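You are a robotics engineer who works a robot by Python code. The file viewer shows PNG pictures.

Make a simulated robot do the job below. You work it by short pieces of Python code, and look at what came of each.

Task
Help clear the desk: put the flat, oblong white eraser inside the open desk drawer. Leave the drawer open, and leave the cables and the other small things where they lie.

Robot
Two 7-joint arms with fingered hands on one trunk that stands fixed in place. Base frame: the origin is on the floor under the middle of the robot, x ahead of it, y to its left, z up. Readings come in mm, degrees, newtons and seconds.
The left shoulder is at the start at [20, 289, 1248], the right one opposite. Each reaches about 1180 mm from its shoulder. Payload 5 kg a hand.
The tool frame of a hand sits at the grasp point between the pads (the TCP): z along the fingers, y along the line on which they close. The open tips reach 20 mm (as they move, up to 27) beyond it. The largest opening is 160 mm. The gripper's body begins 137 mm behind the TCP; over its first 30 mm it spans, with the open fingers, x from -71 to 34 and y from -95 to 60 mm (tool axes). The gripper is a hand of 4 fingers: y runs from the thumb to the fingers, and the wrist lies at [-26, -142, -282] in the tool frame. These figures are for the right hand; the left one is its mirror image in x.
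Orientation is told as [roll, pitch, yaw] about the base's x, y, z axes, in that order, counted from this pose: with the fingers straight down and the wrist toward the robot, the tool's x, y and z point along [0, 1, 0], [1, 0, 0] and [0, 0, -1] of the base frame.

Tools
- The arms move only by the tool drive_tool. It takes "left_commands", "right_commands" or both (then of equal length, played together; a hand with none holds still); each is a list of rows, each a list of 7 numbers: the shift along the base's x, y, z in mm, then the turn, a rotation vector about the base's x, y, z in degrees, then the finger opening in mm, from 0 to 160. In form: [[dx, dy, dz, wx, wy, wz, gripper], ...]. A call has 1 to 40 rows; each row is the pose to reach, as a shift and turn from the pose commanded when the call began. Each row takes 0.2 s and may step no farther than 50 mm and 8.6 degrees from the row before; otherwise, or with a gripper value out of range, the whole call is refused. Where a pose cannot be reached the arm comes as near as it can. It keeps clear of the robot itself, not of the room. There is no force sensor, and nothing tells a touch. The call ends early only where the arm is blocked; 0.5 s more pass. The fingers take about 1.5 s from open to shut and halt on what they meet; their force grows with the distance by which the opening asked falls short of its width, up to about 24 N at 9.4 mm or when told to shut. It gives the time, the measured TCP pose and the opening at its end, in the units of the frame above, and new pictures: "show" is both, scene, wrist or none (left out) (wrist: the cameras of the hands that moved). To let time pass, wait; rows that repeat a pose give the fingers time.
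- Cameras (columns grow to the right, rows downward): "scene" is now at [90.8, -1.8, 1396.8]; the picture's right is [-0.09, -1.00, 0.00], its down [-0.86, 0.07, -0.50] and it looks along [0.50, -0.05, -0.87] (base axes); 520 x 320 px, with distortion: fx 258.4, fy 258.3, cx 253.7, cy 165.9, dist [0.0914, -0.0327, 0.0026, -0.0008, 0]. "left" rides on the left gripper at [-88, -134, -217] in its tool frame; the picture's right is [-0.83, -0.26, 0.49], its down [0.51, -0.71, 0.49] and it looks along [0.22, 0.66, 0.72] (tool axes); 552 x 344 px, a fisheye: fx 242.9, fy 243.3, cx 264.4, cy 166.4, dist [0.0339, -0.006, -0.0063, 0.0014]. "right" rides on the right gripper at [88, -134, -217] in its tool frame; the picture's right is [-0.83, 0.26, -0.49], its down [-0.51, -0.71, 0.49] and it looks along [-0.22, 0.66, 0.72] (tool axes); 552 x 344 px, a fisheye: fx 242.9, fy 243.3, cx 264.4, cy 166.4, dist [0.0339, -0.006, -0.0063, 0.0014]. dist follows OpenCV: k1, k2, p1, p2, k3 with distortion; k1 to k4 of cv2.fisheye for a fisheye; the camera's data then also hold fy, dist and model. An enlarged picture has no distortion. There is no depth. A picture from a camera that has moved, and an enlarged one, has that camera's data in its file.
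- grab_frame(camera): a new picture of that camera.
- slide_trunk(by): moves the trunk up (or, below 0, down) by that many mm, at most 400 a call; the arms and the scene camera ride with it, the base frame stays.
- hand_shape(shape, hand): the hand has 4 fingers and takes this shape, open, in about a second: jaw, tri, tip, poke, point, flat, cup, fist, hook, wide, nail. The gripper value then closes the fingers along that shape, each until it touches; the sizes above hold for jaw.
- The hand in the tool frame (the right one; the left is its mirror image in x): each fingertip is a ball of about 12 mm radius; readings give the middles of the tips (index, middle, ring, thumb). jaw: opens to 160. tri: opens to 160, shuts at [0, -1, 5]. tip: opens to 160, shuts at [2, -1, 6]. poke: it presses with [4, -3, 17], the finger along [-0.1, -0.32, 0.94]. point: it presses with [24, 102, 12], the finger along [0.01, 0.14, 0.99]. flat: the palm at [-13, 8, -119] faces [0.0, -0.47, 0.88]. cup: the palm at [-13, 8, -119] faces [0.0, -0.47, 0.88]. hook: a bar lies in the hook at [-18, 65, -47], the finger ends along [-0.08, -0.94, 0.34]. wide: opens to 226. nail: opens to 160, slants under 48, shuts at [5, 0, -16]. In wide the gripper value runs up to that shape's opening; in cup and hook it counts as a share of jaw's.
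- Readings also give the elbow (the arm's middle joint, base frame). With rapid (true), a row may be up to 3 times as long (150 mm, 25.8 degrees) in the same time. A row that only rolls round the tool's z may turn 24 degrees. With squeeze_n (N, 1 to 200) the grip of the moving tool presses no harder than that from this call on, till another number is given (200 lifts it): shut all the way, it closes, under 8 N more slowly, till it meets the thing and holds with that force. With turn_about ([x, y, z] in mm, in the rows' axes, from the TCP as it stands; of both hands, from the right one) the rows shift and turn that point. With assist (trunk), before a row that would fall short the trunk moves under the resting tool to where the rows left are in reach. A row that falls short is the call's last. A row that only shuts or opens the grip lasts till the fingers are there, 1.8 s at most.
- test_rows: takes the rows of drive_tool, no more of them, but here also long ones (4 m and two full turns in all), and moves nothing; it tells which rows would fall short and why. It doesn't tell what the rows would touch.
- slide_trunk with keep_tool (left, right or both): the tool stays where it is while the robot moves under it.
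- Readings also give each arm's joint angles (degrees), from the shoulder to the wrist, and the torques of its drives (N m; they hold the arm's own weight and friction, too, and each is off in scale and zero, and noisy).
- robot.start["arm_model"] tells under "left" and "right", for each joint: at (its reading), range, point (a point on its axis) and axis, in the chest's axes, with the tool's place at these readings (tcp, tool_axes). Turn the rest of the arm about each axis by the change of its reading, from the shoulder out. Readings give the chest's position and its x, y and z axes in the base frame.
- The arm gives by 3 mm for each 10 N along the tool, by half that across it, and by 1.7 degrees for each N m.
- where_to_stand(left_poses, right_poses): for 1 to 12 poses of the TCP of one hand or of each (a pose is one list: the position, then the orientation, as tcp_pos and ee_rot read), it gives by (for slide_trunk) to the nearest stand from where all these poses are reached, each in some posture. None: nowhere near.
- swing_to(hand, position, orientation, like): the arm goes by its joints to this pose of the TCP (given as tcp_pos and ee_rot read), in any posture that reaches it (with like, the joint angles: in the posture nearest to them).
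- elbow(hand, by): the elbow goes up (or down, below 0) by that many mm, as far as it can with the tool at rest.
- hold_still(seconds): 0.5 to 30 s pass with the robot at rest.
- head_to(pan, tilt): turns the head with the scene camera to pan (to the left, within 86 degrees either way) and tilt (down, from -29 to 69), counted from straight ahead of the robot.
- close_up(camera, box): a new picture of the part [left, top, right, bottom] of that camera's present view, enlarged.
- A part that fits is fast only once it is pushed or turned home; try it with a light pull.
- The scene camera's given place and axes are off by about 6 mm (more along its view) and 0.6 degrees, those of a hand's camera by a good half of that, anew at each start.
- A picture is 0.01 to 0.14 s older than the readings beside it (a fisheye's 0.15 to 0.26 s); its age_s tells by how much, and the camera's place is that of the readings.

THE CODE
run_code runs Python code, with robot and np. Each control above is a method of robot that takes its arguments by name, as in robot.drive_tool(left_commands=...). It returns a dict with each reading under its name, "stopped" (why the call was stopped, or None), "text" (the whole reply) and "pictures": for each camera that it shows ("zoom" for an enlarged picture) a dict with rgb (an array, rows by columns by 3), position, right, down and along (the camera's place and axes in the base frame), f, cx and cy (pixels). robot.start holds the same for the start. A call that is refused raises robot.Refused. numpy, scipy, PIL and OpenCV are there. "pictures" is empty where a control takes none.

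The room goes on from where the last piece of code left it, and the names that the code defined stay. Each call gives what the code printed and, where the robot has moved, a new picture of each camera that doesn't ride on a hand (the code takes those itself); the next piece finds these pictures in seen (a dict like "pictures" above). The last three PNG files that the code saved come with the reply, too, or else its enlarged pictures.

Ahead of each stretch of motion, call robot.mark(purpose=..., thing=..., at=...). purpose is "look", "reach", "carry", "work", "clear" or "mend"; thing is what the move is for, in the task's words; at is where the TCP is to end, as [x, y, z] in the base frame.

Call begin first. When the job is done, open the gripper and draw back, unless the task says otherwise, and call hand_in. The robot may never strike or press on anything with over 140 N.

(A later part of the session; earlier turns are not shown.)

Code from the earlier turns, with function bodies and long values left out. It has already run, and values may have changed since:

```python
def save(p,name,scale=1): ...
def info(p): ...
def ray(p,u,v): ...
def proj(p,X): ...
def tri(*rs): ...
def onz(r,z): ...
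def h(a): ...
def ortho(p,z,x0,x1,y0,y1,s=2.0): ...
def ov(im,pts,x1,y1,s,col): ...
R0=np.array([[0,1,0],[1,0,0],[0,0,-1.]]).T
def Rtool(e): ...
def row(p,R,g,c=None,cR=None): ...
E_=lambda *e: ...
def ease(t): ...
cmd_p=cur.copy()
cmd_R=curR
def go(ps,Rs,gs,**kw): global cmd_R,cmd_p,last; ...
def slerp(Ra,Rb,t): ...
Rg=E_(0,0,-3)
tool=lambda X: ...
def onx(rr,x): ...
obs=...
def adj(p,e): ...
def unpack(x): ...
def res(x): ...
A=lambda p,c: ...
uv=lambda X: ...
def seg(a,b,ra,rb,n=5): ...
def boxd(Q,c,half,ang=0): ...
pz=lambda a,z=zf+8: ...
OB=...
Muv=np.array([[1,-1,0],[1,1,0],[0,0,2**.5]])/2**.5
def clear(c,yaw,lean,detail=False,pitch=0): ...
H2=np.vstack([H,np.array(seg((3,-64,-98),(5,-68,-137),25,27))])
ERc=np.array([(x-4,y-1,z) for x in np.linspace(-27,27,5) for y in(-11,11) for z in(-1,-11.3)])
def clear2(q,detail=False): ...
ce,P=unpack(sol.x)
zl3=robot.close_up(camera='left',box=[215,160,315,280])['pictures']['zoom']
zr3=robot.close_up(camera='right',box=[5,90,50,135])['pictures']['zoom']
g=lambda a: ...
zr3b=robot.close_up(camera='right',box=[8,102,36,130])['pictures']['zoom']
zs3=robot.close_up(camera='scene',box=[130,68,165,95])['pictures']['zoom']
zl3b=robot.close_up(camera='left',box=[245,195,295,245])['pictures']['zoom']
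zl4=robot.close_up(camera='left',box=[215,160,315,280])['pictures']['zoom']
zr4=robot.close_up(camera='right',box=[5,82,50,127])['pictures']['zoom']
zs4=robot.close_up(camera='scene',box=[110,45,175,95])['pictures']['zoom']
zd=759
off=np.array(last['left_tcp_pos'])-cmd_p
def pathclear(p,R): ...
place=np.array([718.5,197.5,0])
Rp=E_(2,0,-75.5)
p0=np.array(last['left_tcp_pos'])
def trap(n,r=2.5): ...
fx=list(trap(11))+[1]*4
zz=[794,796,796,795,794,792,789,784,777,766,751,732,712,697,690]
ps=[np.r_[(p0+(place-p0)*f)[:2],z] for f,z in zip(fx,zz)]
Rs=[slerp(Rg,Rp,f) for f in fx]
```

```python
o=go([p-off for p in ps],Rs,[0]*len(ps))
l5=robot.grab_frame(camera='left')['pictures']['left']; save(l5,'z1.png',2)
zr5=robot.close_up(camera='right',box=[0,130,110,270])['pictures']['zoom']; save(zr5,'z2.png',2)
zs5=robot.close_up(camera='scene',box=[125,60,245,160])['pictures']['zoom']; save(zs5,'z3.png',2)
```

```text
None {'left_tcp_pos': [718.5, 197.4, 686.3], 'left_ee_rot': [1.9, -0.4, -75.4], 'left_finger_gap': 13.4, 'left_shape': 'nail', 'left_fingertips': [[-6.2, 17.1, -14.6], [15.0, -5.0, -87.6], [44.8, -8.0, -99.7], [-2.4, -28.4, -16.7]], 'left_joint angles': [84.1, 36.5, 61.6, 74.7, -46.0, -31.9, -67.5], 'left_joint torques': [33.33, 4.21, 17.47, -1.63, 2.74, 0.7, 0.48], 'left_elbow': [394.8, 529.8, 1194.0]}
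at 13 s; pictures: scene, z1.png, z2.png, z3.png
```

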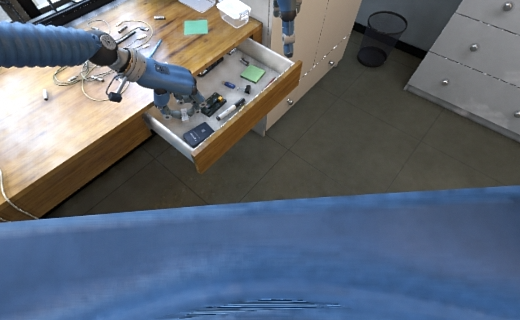

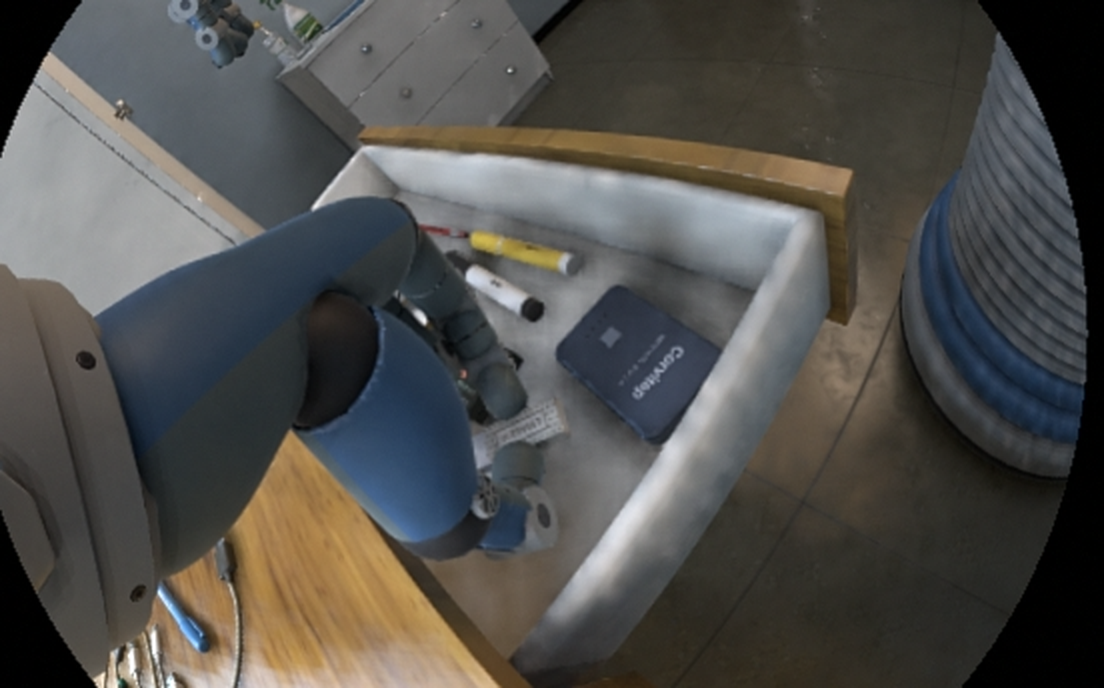

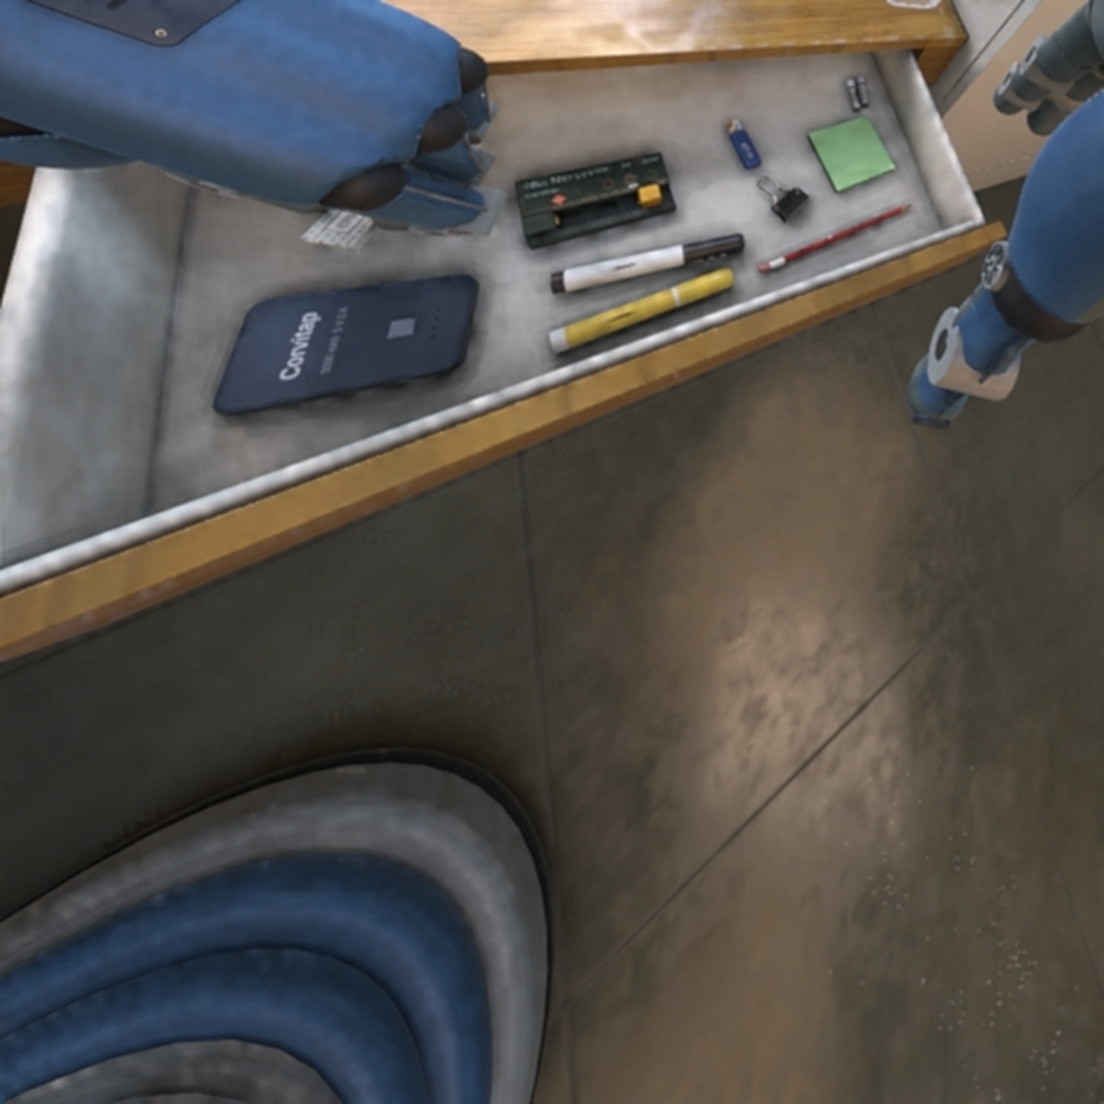

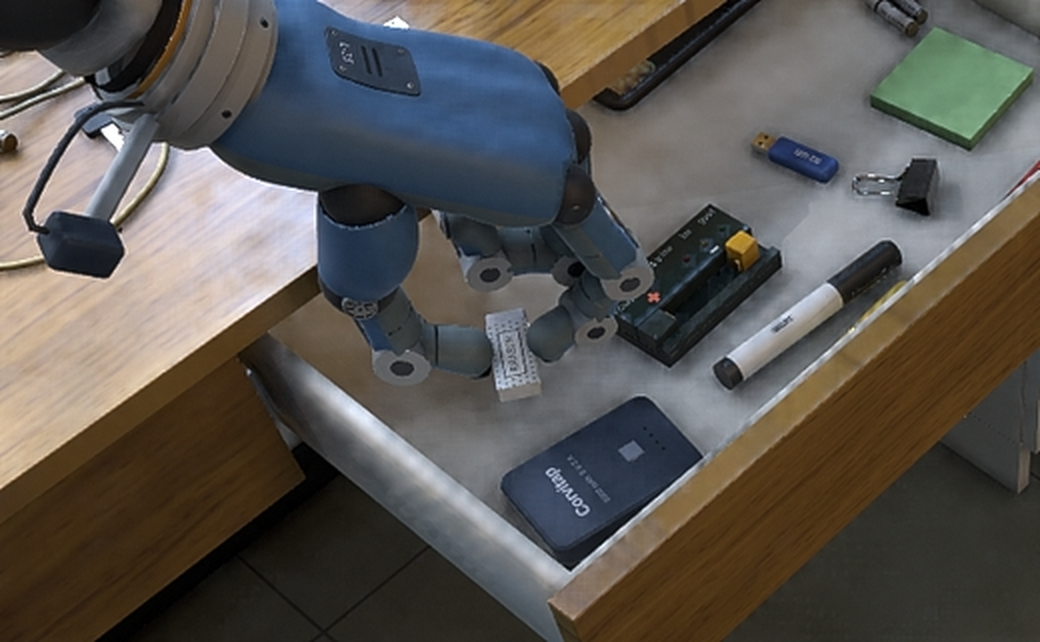

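```python
zl5=robot.close_up(camera='left',box=[225,110,385,250])['pictures']['zoom']; save(zl5,'z1.png',2)
zl5b=robot.close_up(camera='left',box=[150,200,330,340])['pictures']['zoom']; save(zl5b,'z2.png',2)
print(proj(A(zl5,'L'),P['pb button'])*2+.5)
tp=np.array(last['left_tcp_pos']); Rt=Rtool(last['left_ee_rot'])
print('edge',[uv(onz(ray(A(l5,'L'),*h(a)),zd)) for a in [(295,435),(400,565),(500,680)]])
```

```text
[496.3 476.1]
edge [array([444.2, 722.6, 759. ]), array([322.8, 710.8, 759. ]), array([260.2, 708.1, 759. ])]
at 13 s; pictures: z1.png, z2.png
```

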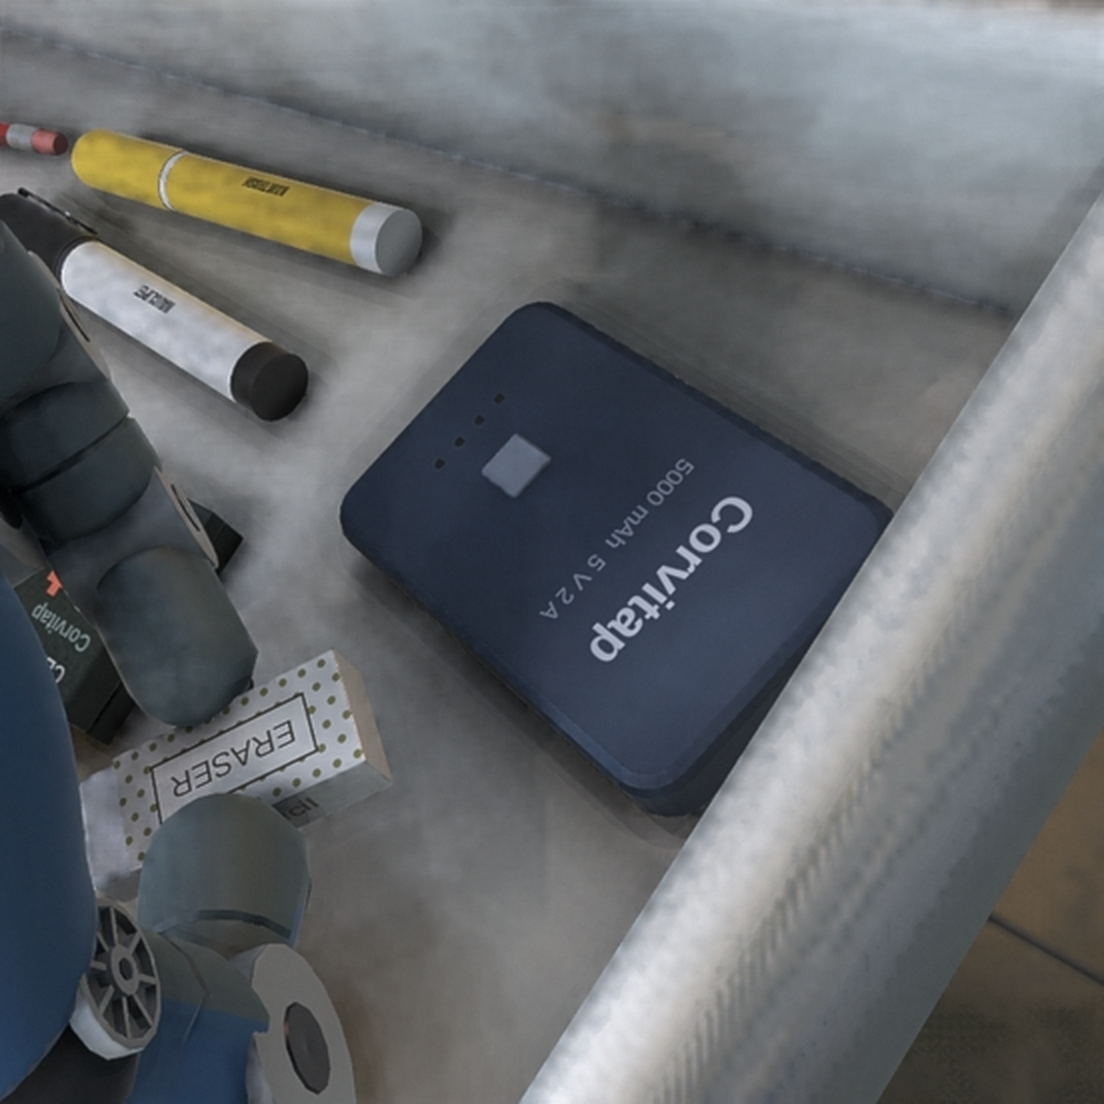

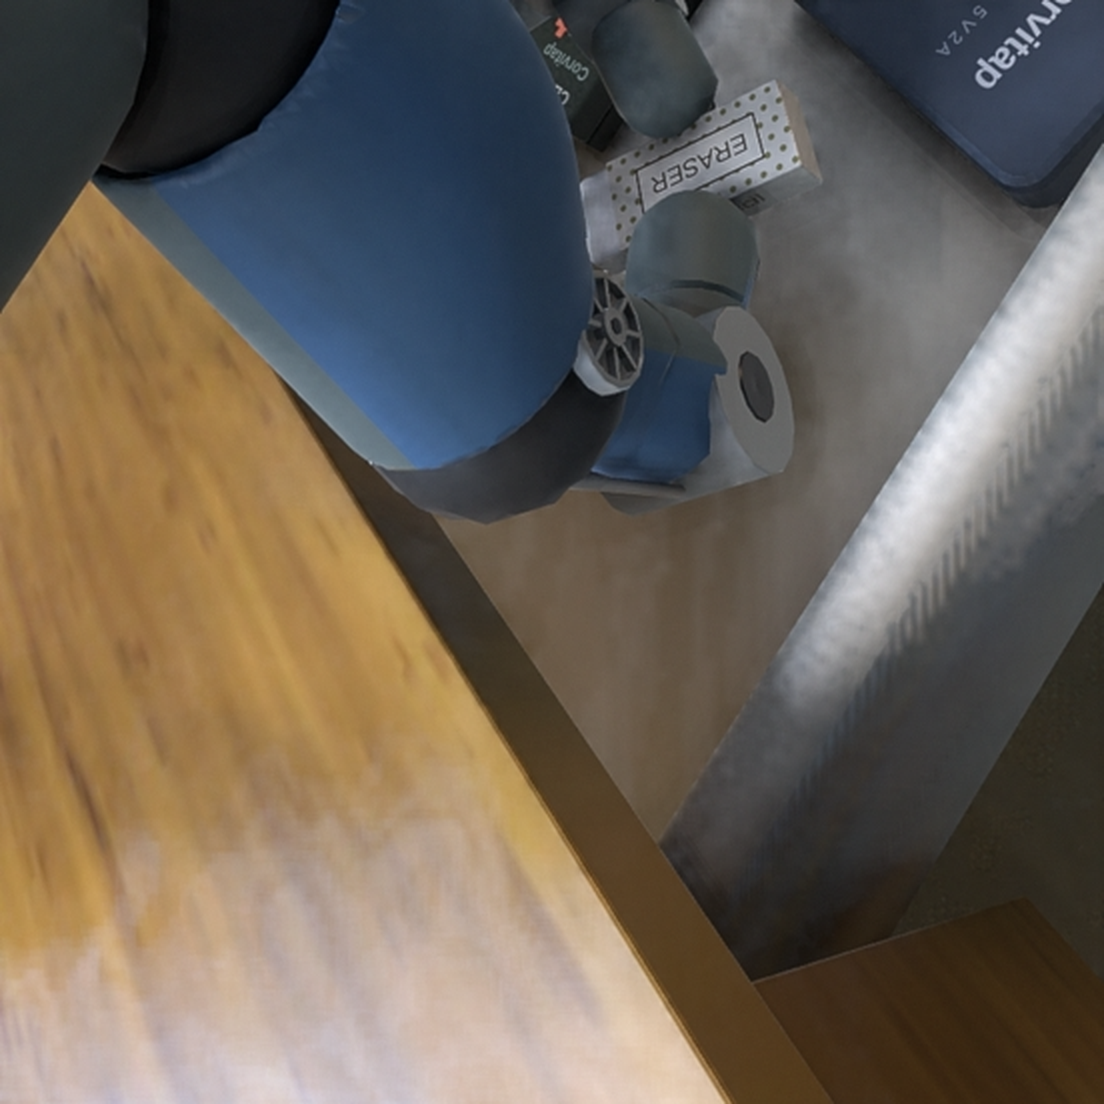

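```python
zs5b=robot.close_up(camera='scene',box=[155,88,225,142])['pictures']['zoom']; save(zs5b,'z1.png',2)
zr5b=robot.close_up(camera='right',box=[22,190,72,240])['pictures']['zoom']; save(zr5b,'z2.png',2)
for k,a in {'pb button':(516,465),'plus':(55,584),'pencil end':(58,143)}.items():
    rs=[ray(A(o[2],o[1]),*h(o[3])) for o in obs if o[0]==k]
    print(k,P[k],proj(A(zl5,'L'),P[k])*2+.5,a,*tri(ray(A(zl5,'L'),*h(a)),*rs), 'on plane',onz(ray(A(zl5,'L'),*h(a)),P[k][2]))
print('edge',[uv(onz(ray(A(zl5b,'L'),*h(a)),zd)) for a in [(280,378),(480,705),(724,1100)]])
print('rim',[uv(onz(ray(A(zl5b,'L'),*h(a)),735)) for a in [(665,845),(880,495),(1100,150)]])
```

```text
pb button [666.6 140.  668.8] [496.3 476.1] (516, 465) [665.8 139.7 668.9] [3.5, 1.1, 1.2, 0.8, 0.6] on plane [662.4 139.  668.8]
plus [775.6 129.3 670.6] [ 36.3 588.9] (55, 584) [775.2 128.8 669.6] [3.3, 1.3, 0.6, 1.4, 0.5] on plane [770.4 129.8 670.6]
pencil end [796.  -38.5 657.9] [ 34.5 142.1] (58, 143) [795.8 -40.3 654.4] [4.7, 2.5, 1.8, 1.2] on plane [787.  -32.9 657.9]
edge [array([361.1, 710.2, 759. ]), array([292. , 710.3, 759. ]), array([242.7, 710.2, 759. ])]
rim [array([271.9, 712.4, 735. ]), array([273.3, 660.4, 735. ]), array([273.7, 603.1, 735. ])]
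at 13 s; pictures: z1.png, z2.png
```

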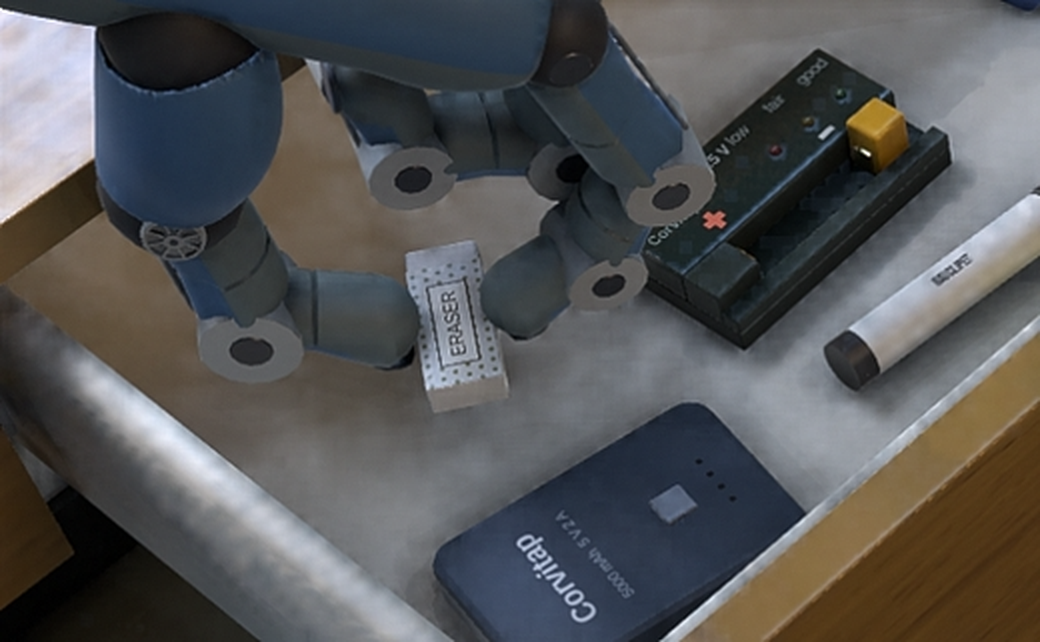

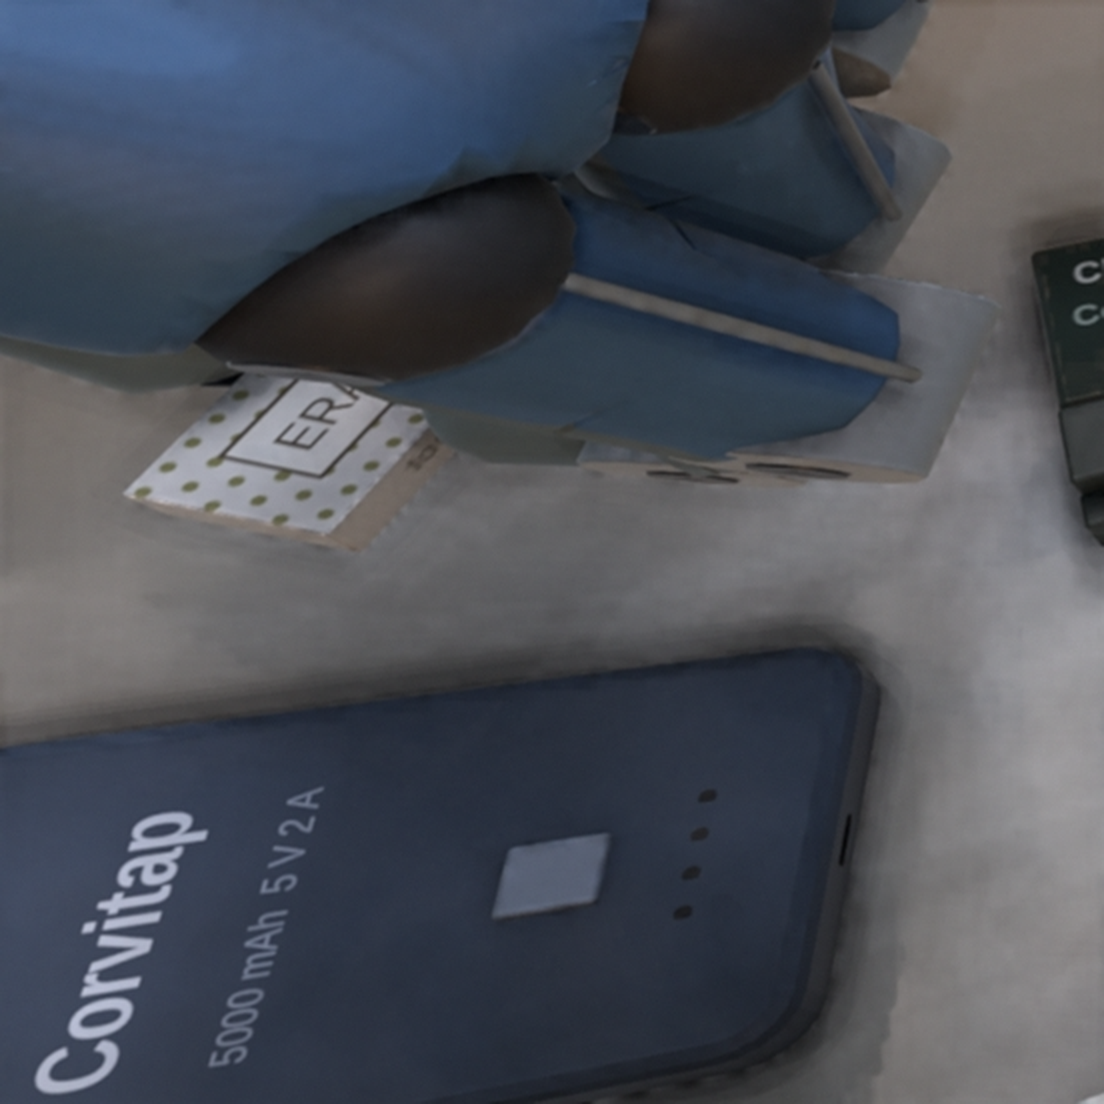

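```python
S5,R5,L5=A(zs5b,'S'),A(zr5b,'R'),A(zl5,'L')
print('check button',proj(S5,P['pb button'])*2+.5,(673,503),proj(R5,P['pb button'])*2+.5,(551,875),'plus',proj(S5,P['plus'])*2+.5,(714,219))
pts={'button':((673,503),(551,875),(516,465)),'er far-right top':((503,374),(327,533),(333,651)),'er near-right top':((427,390),(124,493),(369,761)),'er far-right bottom':((508,399),(357,551),None),'er near-right bottom':((435,412),None,(392,780)),'idip':((607,284),(692,477),(190,516)),'ipip':((670,197),(797,470),None),'tj':((251,351),None,(306,1047)),'tw':((173,241),None,(124,967))}
for k,(a,b,c) in pts.items():
    s=k
    if b: X,e=tri(ray(S5,*h(a)),ray(R5,*h(b))); s+=f' SR {uv(X)} tool {tool(X)} {e}'
    if c: X,e=tri(ray(S5,*h(a)),ray(L5,*h(c))); s+=f' SL {uv(X)} tool {tool(X)} {e}'
    print(s)
print('floor pts', uv(P['tester corner bottom']), uv(onz(ray(S5,*h((746,349))),654.2)))
print(uv(tp))
```

```text
check button [671.7 502.2] (673, 503) [561.9 858. ] (551, 875) plus [714.7 220.1] (714, 219)
button SR [371.7 567.9 671. ] tool [-67.6  43.   13.4] [0.4, 0.4] SL [370.1 567.5 671. ] tool [-68.8  41.9  13.3] [1.4, 1.4]
er far-right top SR [358.9 619.7 700.5] tool [-28.5   6.  -15.1] [0.3, 0.3] SL [357.4 618.  700.8] tool [-30.6   5.6 -15.5] [1.4, 1.4]
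er near-right top SR [340.5 632.  700.5] tool [-27.2 -16.1 -15.2] [0.4, 0.4] SL [338.5 629.3 702. ] tool [-30.4 -16.4 -16.8] [1.4, 1.4]
er far-right bottom SR [358.3 620.3 689.5] tool [-28.7   5.1  -4.1] [0.3, 0.3]
er near-right bottom SL [338.9 629.4 692.5] tool [-30.5 -16.3  -7.3] [1.0, 1.0]
idip SR [397.4 613.5 710.7] tool [-14.   42.4 -24.5] [0.3, 0.3] SL [395.7 612.7 709.3] tool [-15.6  41.3 -23.3] [2.4, 2.4]
ipip SR [415.6 598.4 742.6] tool [-16.8  65.9 -56.5] [0.1, 0.1]
tj SL [309.  664.3 719.2] tool [-14.7 -59.5 -33.8] [0.8, 0.8]
tw SL [299.9 661.5 773. ] tool [-19.8 -65.5 -87.9] [1.1, 1.1]
floor pts [435.4 608.4 654.2] [435.2 606.7 654.2]
[368.5 647.6 686.3]
at 13 s; pictures: none, as the robot has not moved
```

```python
p0=cmd_p.copy()
ps=[p0+np.array([-1,-1,0])*min(1,d/18)+[0,0,-d] for d in (5,14,23,29,32,33.3)]
o=go(ps,[Rp]*len(ps),[0]*len(ps))
zs6=robot.close_up(camera='scene',box=[155,92,225,146])['pictures']['zoom']; save(zs6,'z1.png',2)
zr6=robot.close_up(camera='right',box=[22,190,72,240])['pictures']['zoom']; save(zr6,'z2.png',2)
zl6=robot.close_up(camera='left',box=[195,160,335,300])['pictures']['zoom']; save(zl6,'z3.png',2)
```

```text
None {'left_tcp_pos': [716.5, 197.4, 655.3], 'left_ee_rot': [1.9, -0.4, -75.5], 'left_finger_gap': 13.4, 'left_shape': 'nail', 'left_fingertips': [[-6.2, 17.1, -14.6], [15.0, -5.0, -87.6], [44.8, -8.0, -99.7], [-2.4, -28.4, -16.7]], 'left_joint angles': [80.7, 35.3, 62.4, 71.9, -45.0, -31.1, -70.4], 'left_joint torques': [32.16, 3.24, 17.39, -1.53, 3.0, 0.38, 0.34], 'left_elbow': [394.4, 523.0, 1172.6]}
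at 15 s; pictures: scene, z1.png, z2.png, z3.png
```

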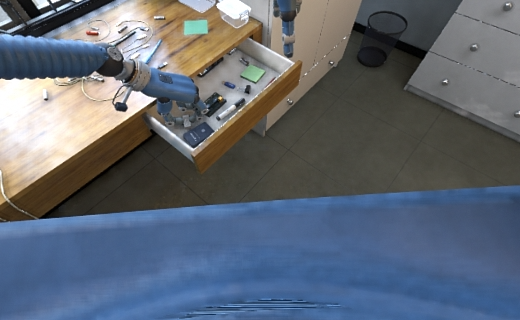

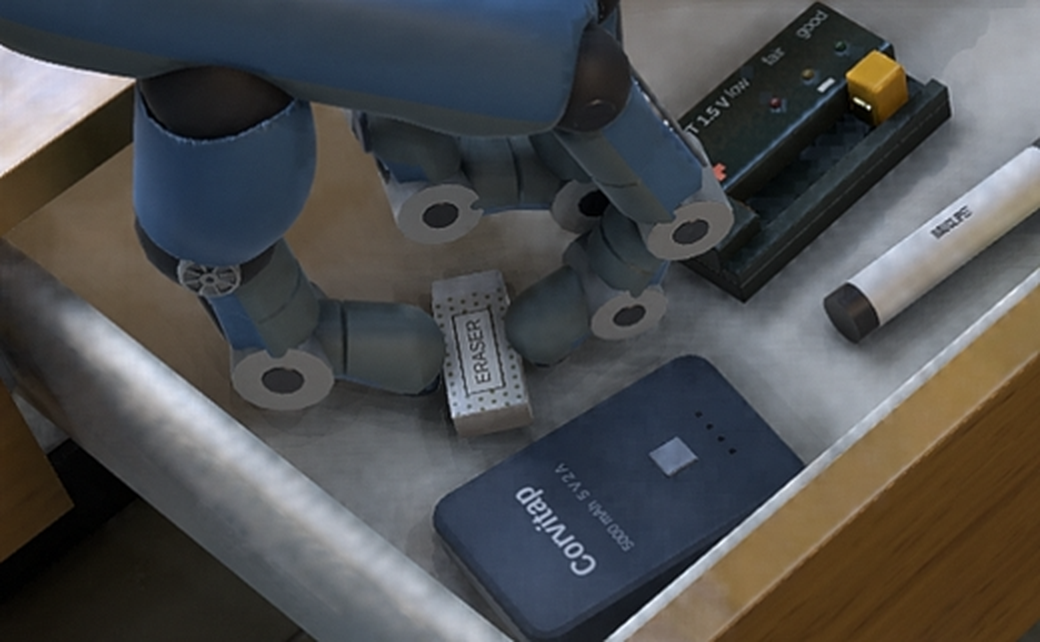

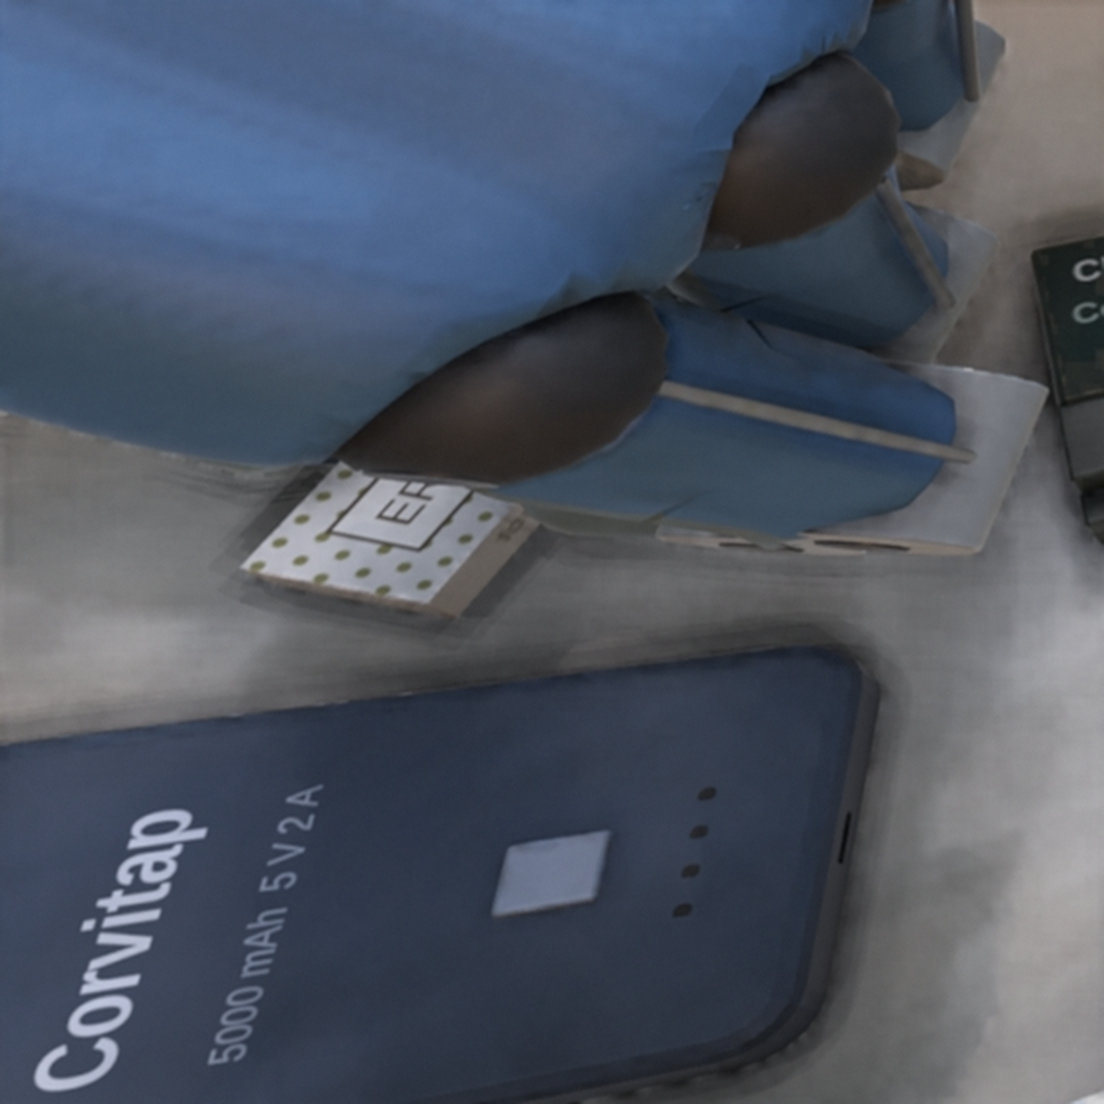

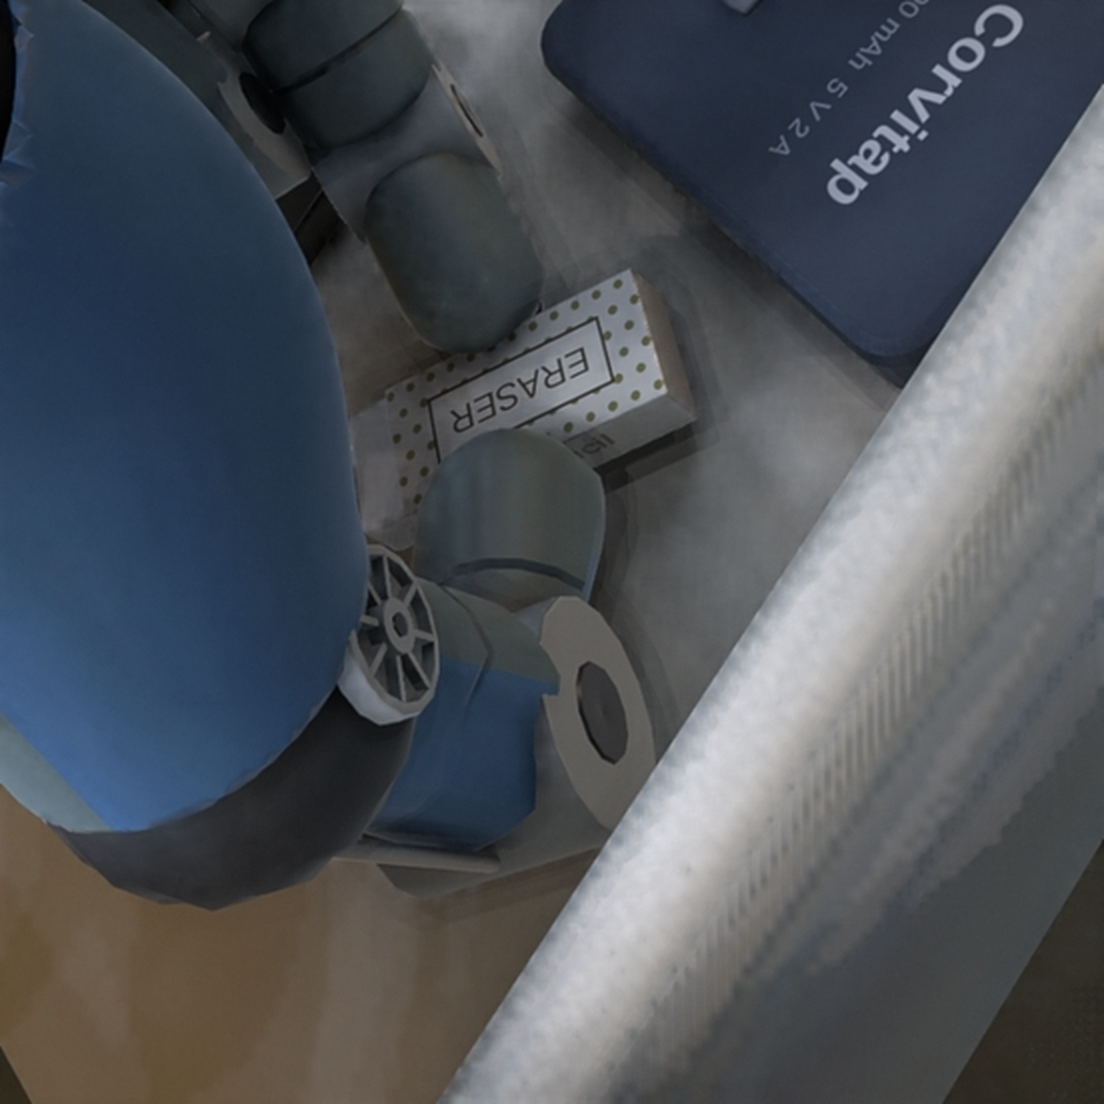

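```python
o=go([cmd_p+[0,0,-2.5]],[Rp],[0])
robot.mark(purpose='clear',thing='white eraser',at=[700,200,860])
o=go([cmd_p.copy()],[Rp],[32])
zs7=robot.close_up(camera='scene',box=[155,92,225,146])['pictures']['zoom']; save(zs7,'z1.png',2)
zl7=robot.close_up(camera='left',box=[195,160,335,300])['pictures']['zoom']; save(zl7,'z2.png',2)
```

```text
None {'left_tcp_pos': [717.3, 195.3, 652.5], 'left_ee_rot': [1.8, -0.4, -75.4], 'left_finger_gap': 13.4, 'left_shape': 'nail', 'left_fingertips': [[-6.2, 17.1, -14.6], [15.0, -5.0, -87.6], [44.8, -8.0, -99.7], [-2.4, -28.4, -16.7]], 'left_joint angles': [80.5, 35.1, 62.4, 71.7, -45.0, -31.0, -70.5], 'left_joint torques': [32.32, 4.76, 17.61, -1.11, 3.05, 0.53, 0.24], 'left_elbow': [395.0, 524.4, 1169.2]}
None {'left_tcp_pos': [717.3, 195.3, 652.8], 'left_ee_rot': [1.8, -0.4, -75.4], 'left_finger_gap': 32.7, 'left_shape': 'nail', 'left_fingertips': [[-4.2, 29.0, -14.7], [14.4, -6.0, -73.9], [44.9, -11.1, -87.1], [-3.1, -29.8, -16.8]], 'left_joint angles': [80.5, 35.1, 62.4, 71.7, -45.0, -31.0, -70.5], 'left_joint torques': [33.06, 4.66, 16.71, 0.27, 2.86, 0.48, 0.31], 'left_elbow': [394.5, 520.6, 1169.5]}
at 17 s; pictures: scene, z1.png, z2.png
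```

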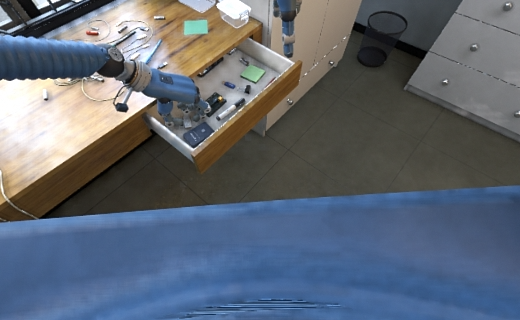

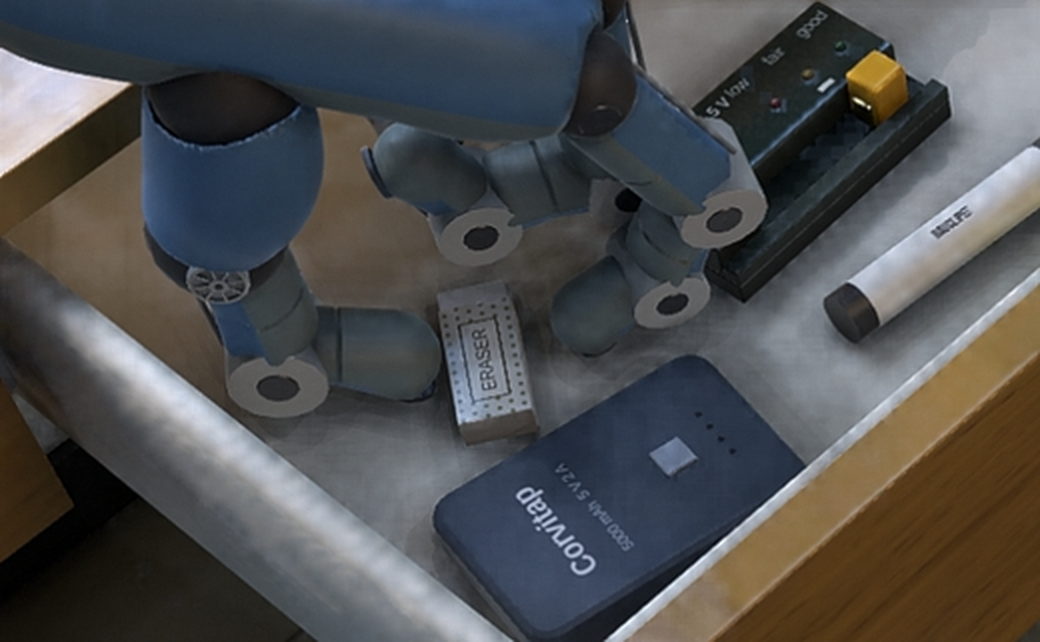

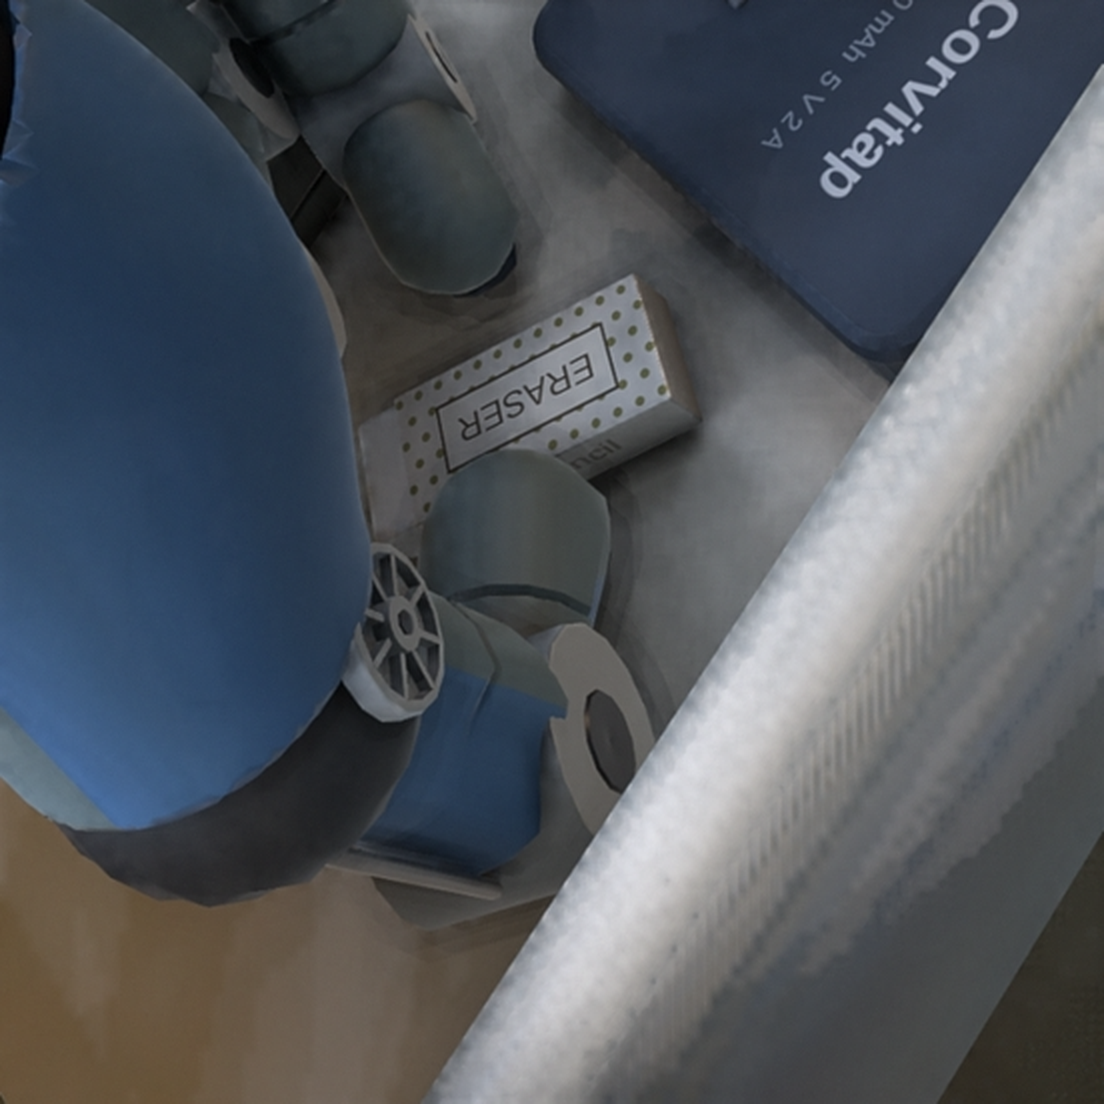

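```python
p0=cmd_p.copy()
side=np.array([-0.5,2.2,0])
dz=[3,11,28,56,94,136,174,204,224,234,236]
gs=[32,32,32,32,32,32,60,95,130,160,160]
ps=[p0+side*min(1,(i+1)/1.5)+np.array([0,0,d])+np.array([-17,0,0])*max(0,(d-120)/116) for i,d in enumerate(dz)]
o=go(ps,[Rp]*len(ps),gs)
zs8=robot.close_up(camera='scene',box=[130,30,320,180])['pictures']['zoom']; save(zs8,'z1.png',2)
l8=robot.grab_frame(camera='left')['pictures']['left']; save(l8,'z2.png',2)
r8=robot.grab_frame(camera='right')['pictures']['right']; save(r8,'z3.png',2)
```

```text
None {'left_tcp_pos': [699.8, 199.0, 888.8], 'left_ee_rot': [2.0, -0.4, -75.5], 'left_finger_gap': 147.8, 'left_shape': 'nail', 'left_fingertips': [[0.1, 87.3, 6.6], [14.4, -6.0, -73.9], [44.9, -11.1, -87.1], [-2.7, -87.6, 4.2]], 'left_joint angles': [106.9, 42.6, 55.5, 90.6, -46.8, -38.2, -53.6], 'left_joint torques': [30.94, -2.46, 20.52, -6.18, 2.95, 1.0, 0.15], 'left_elbow': [358.1, 572.0, 1327.9]}
at 21 s; pictures: scene, z1.png, z2.png, z3.png
```

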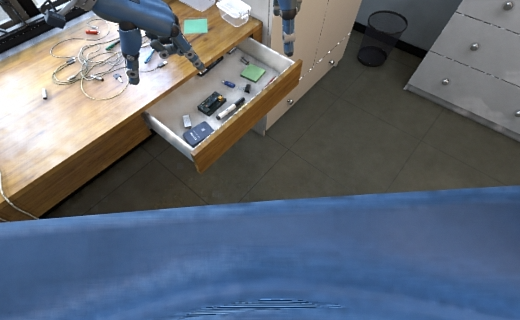

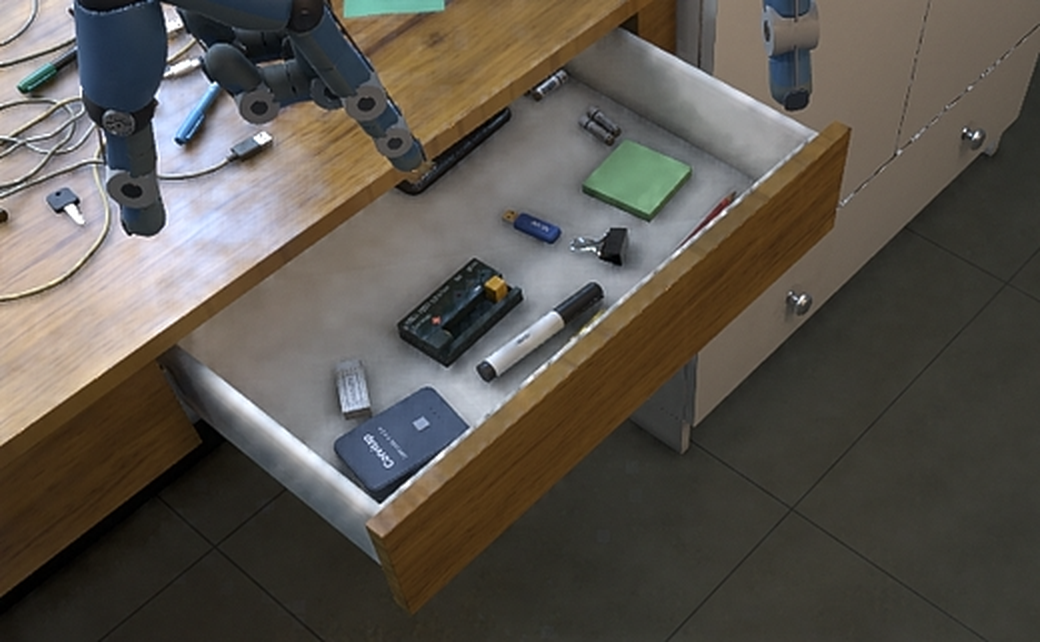

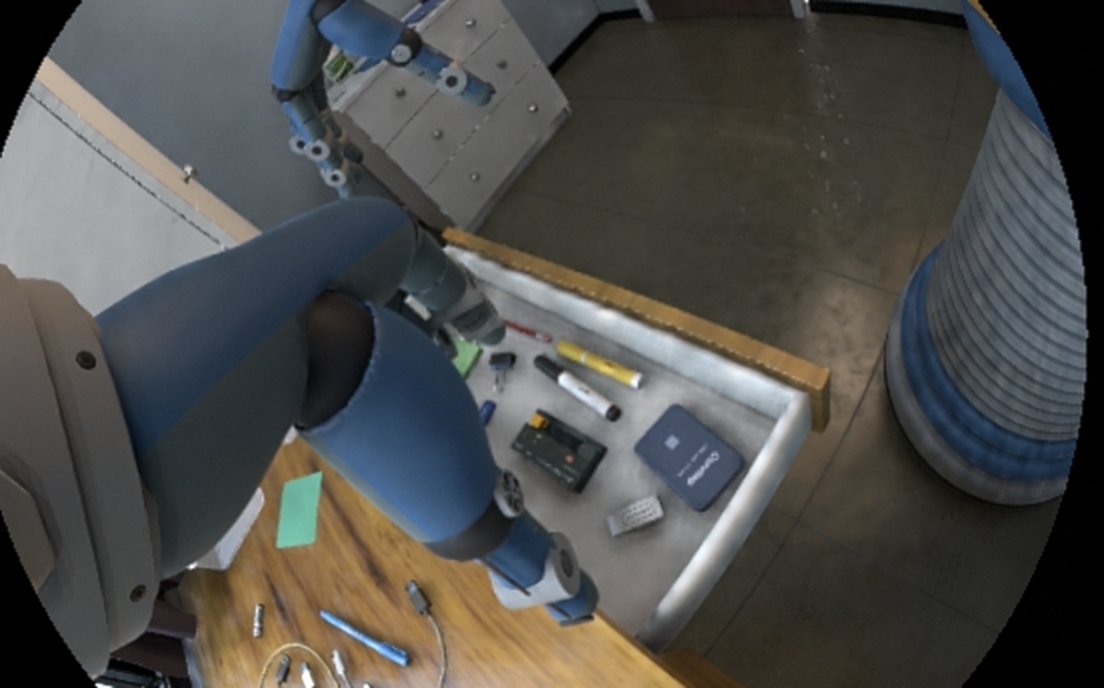

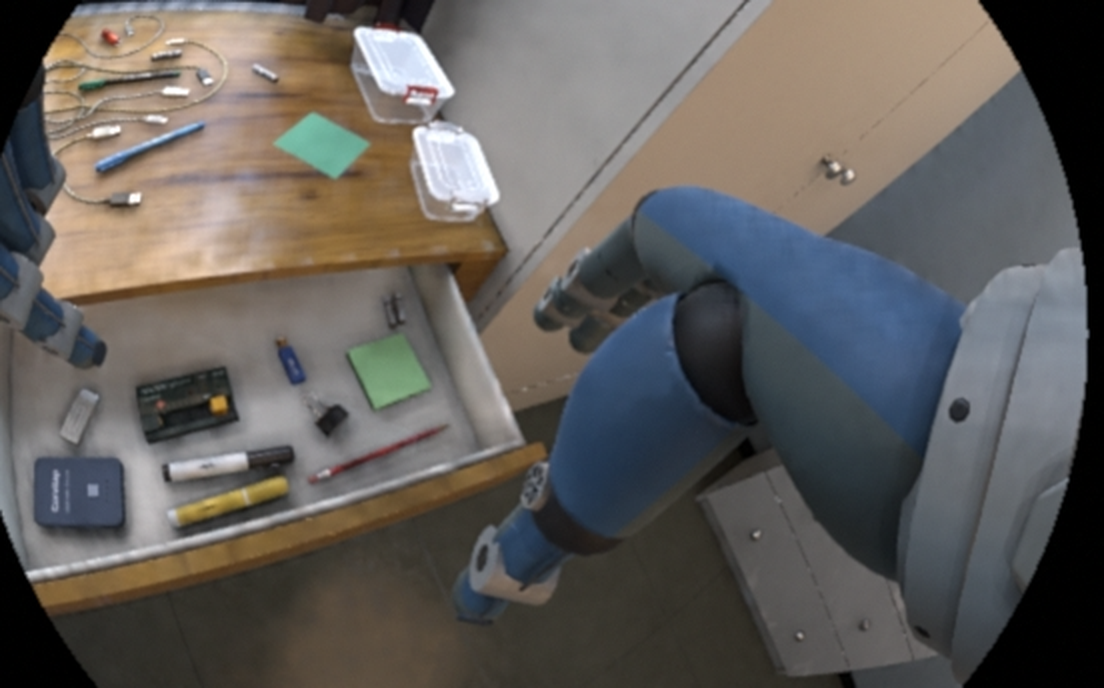

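Request:
hand_in()

```text
Handed in.
```

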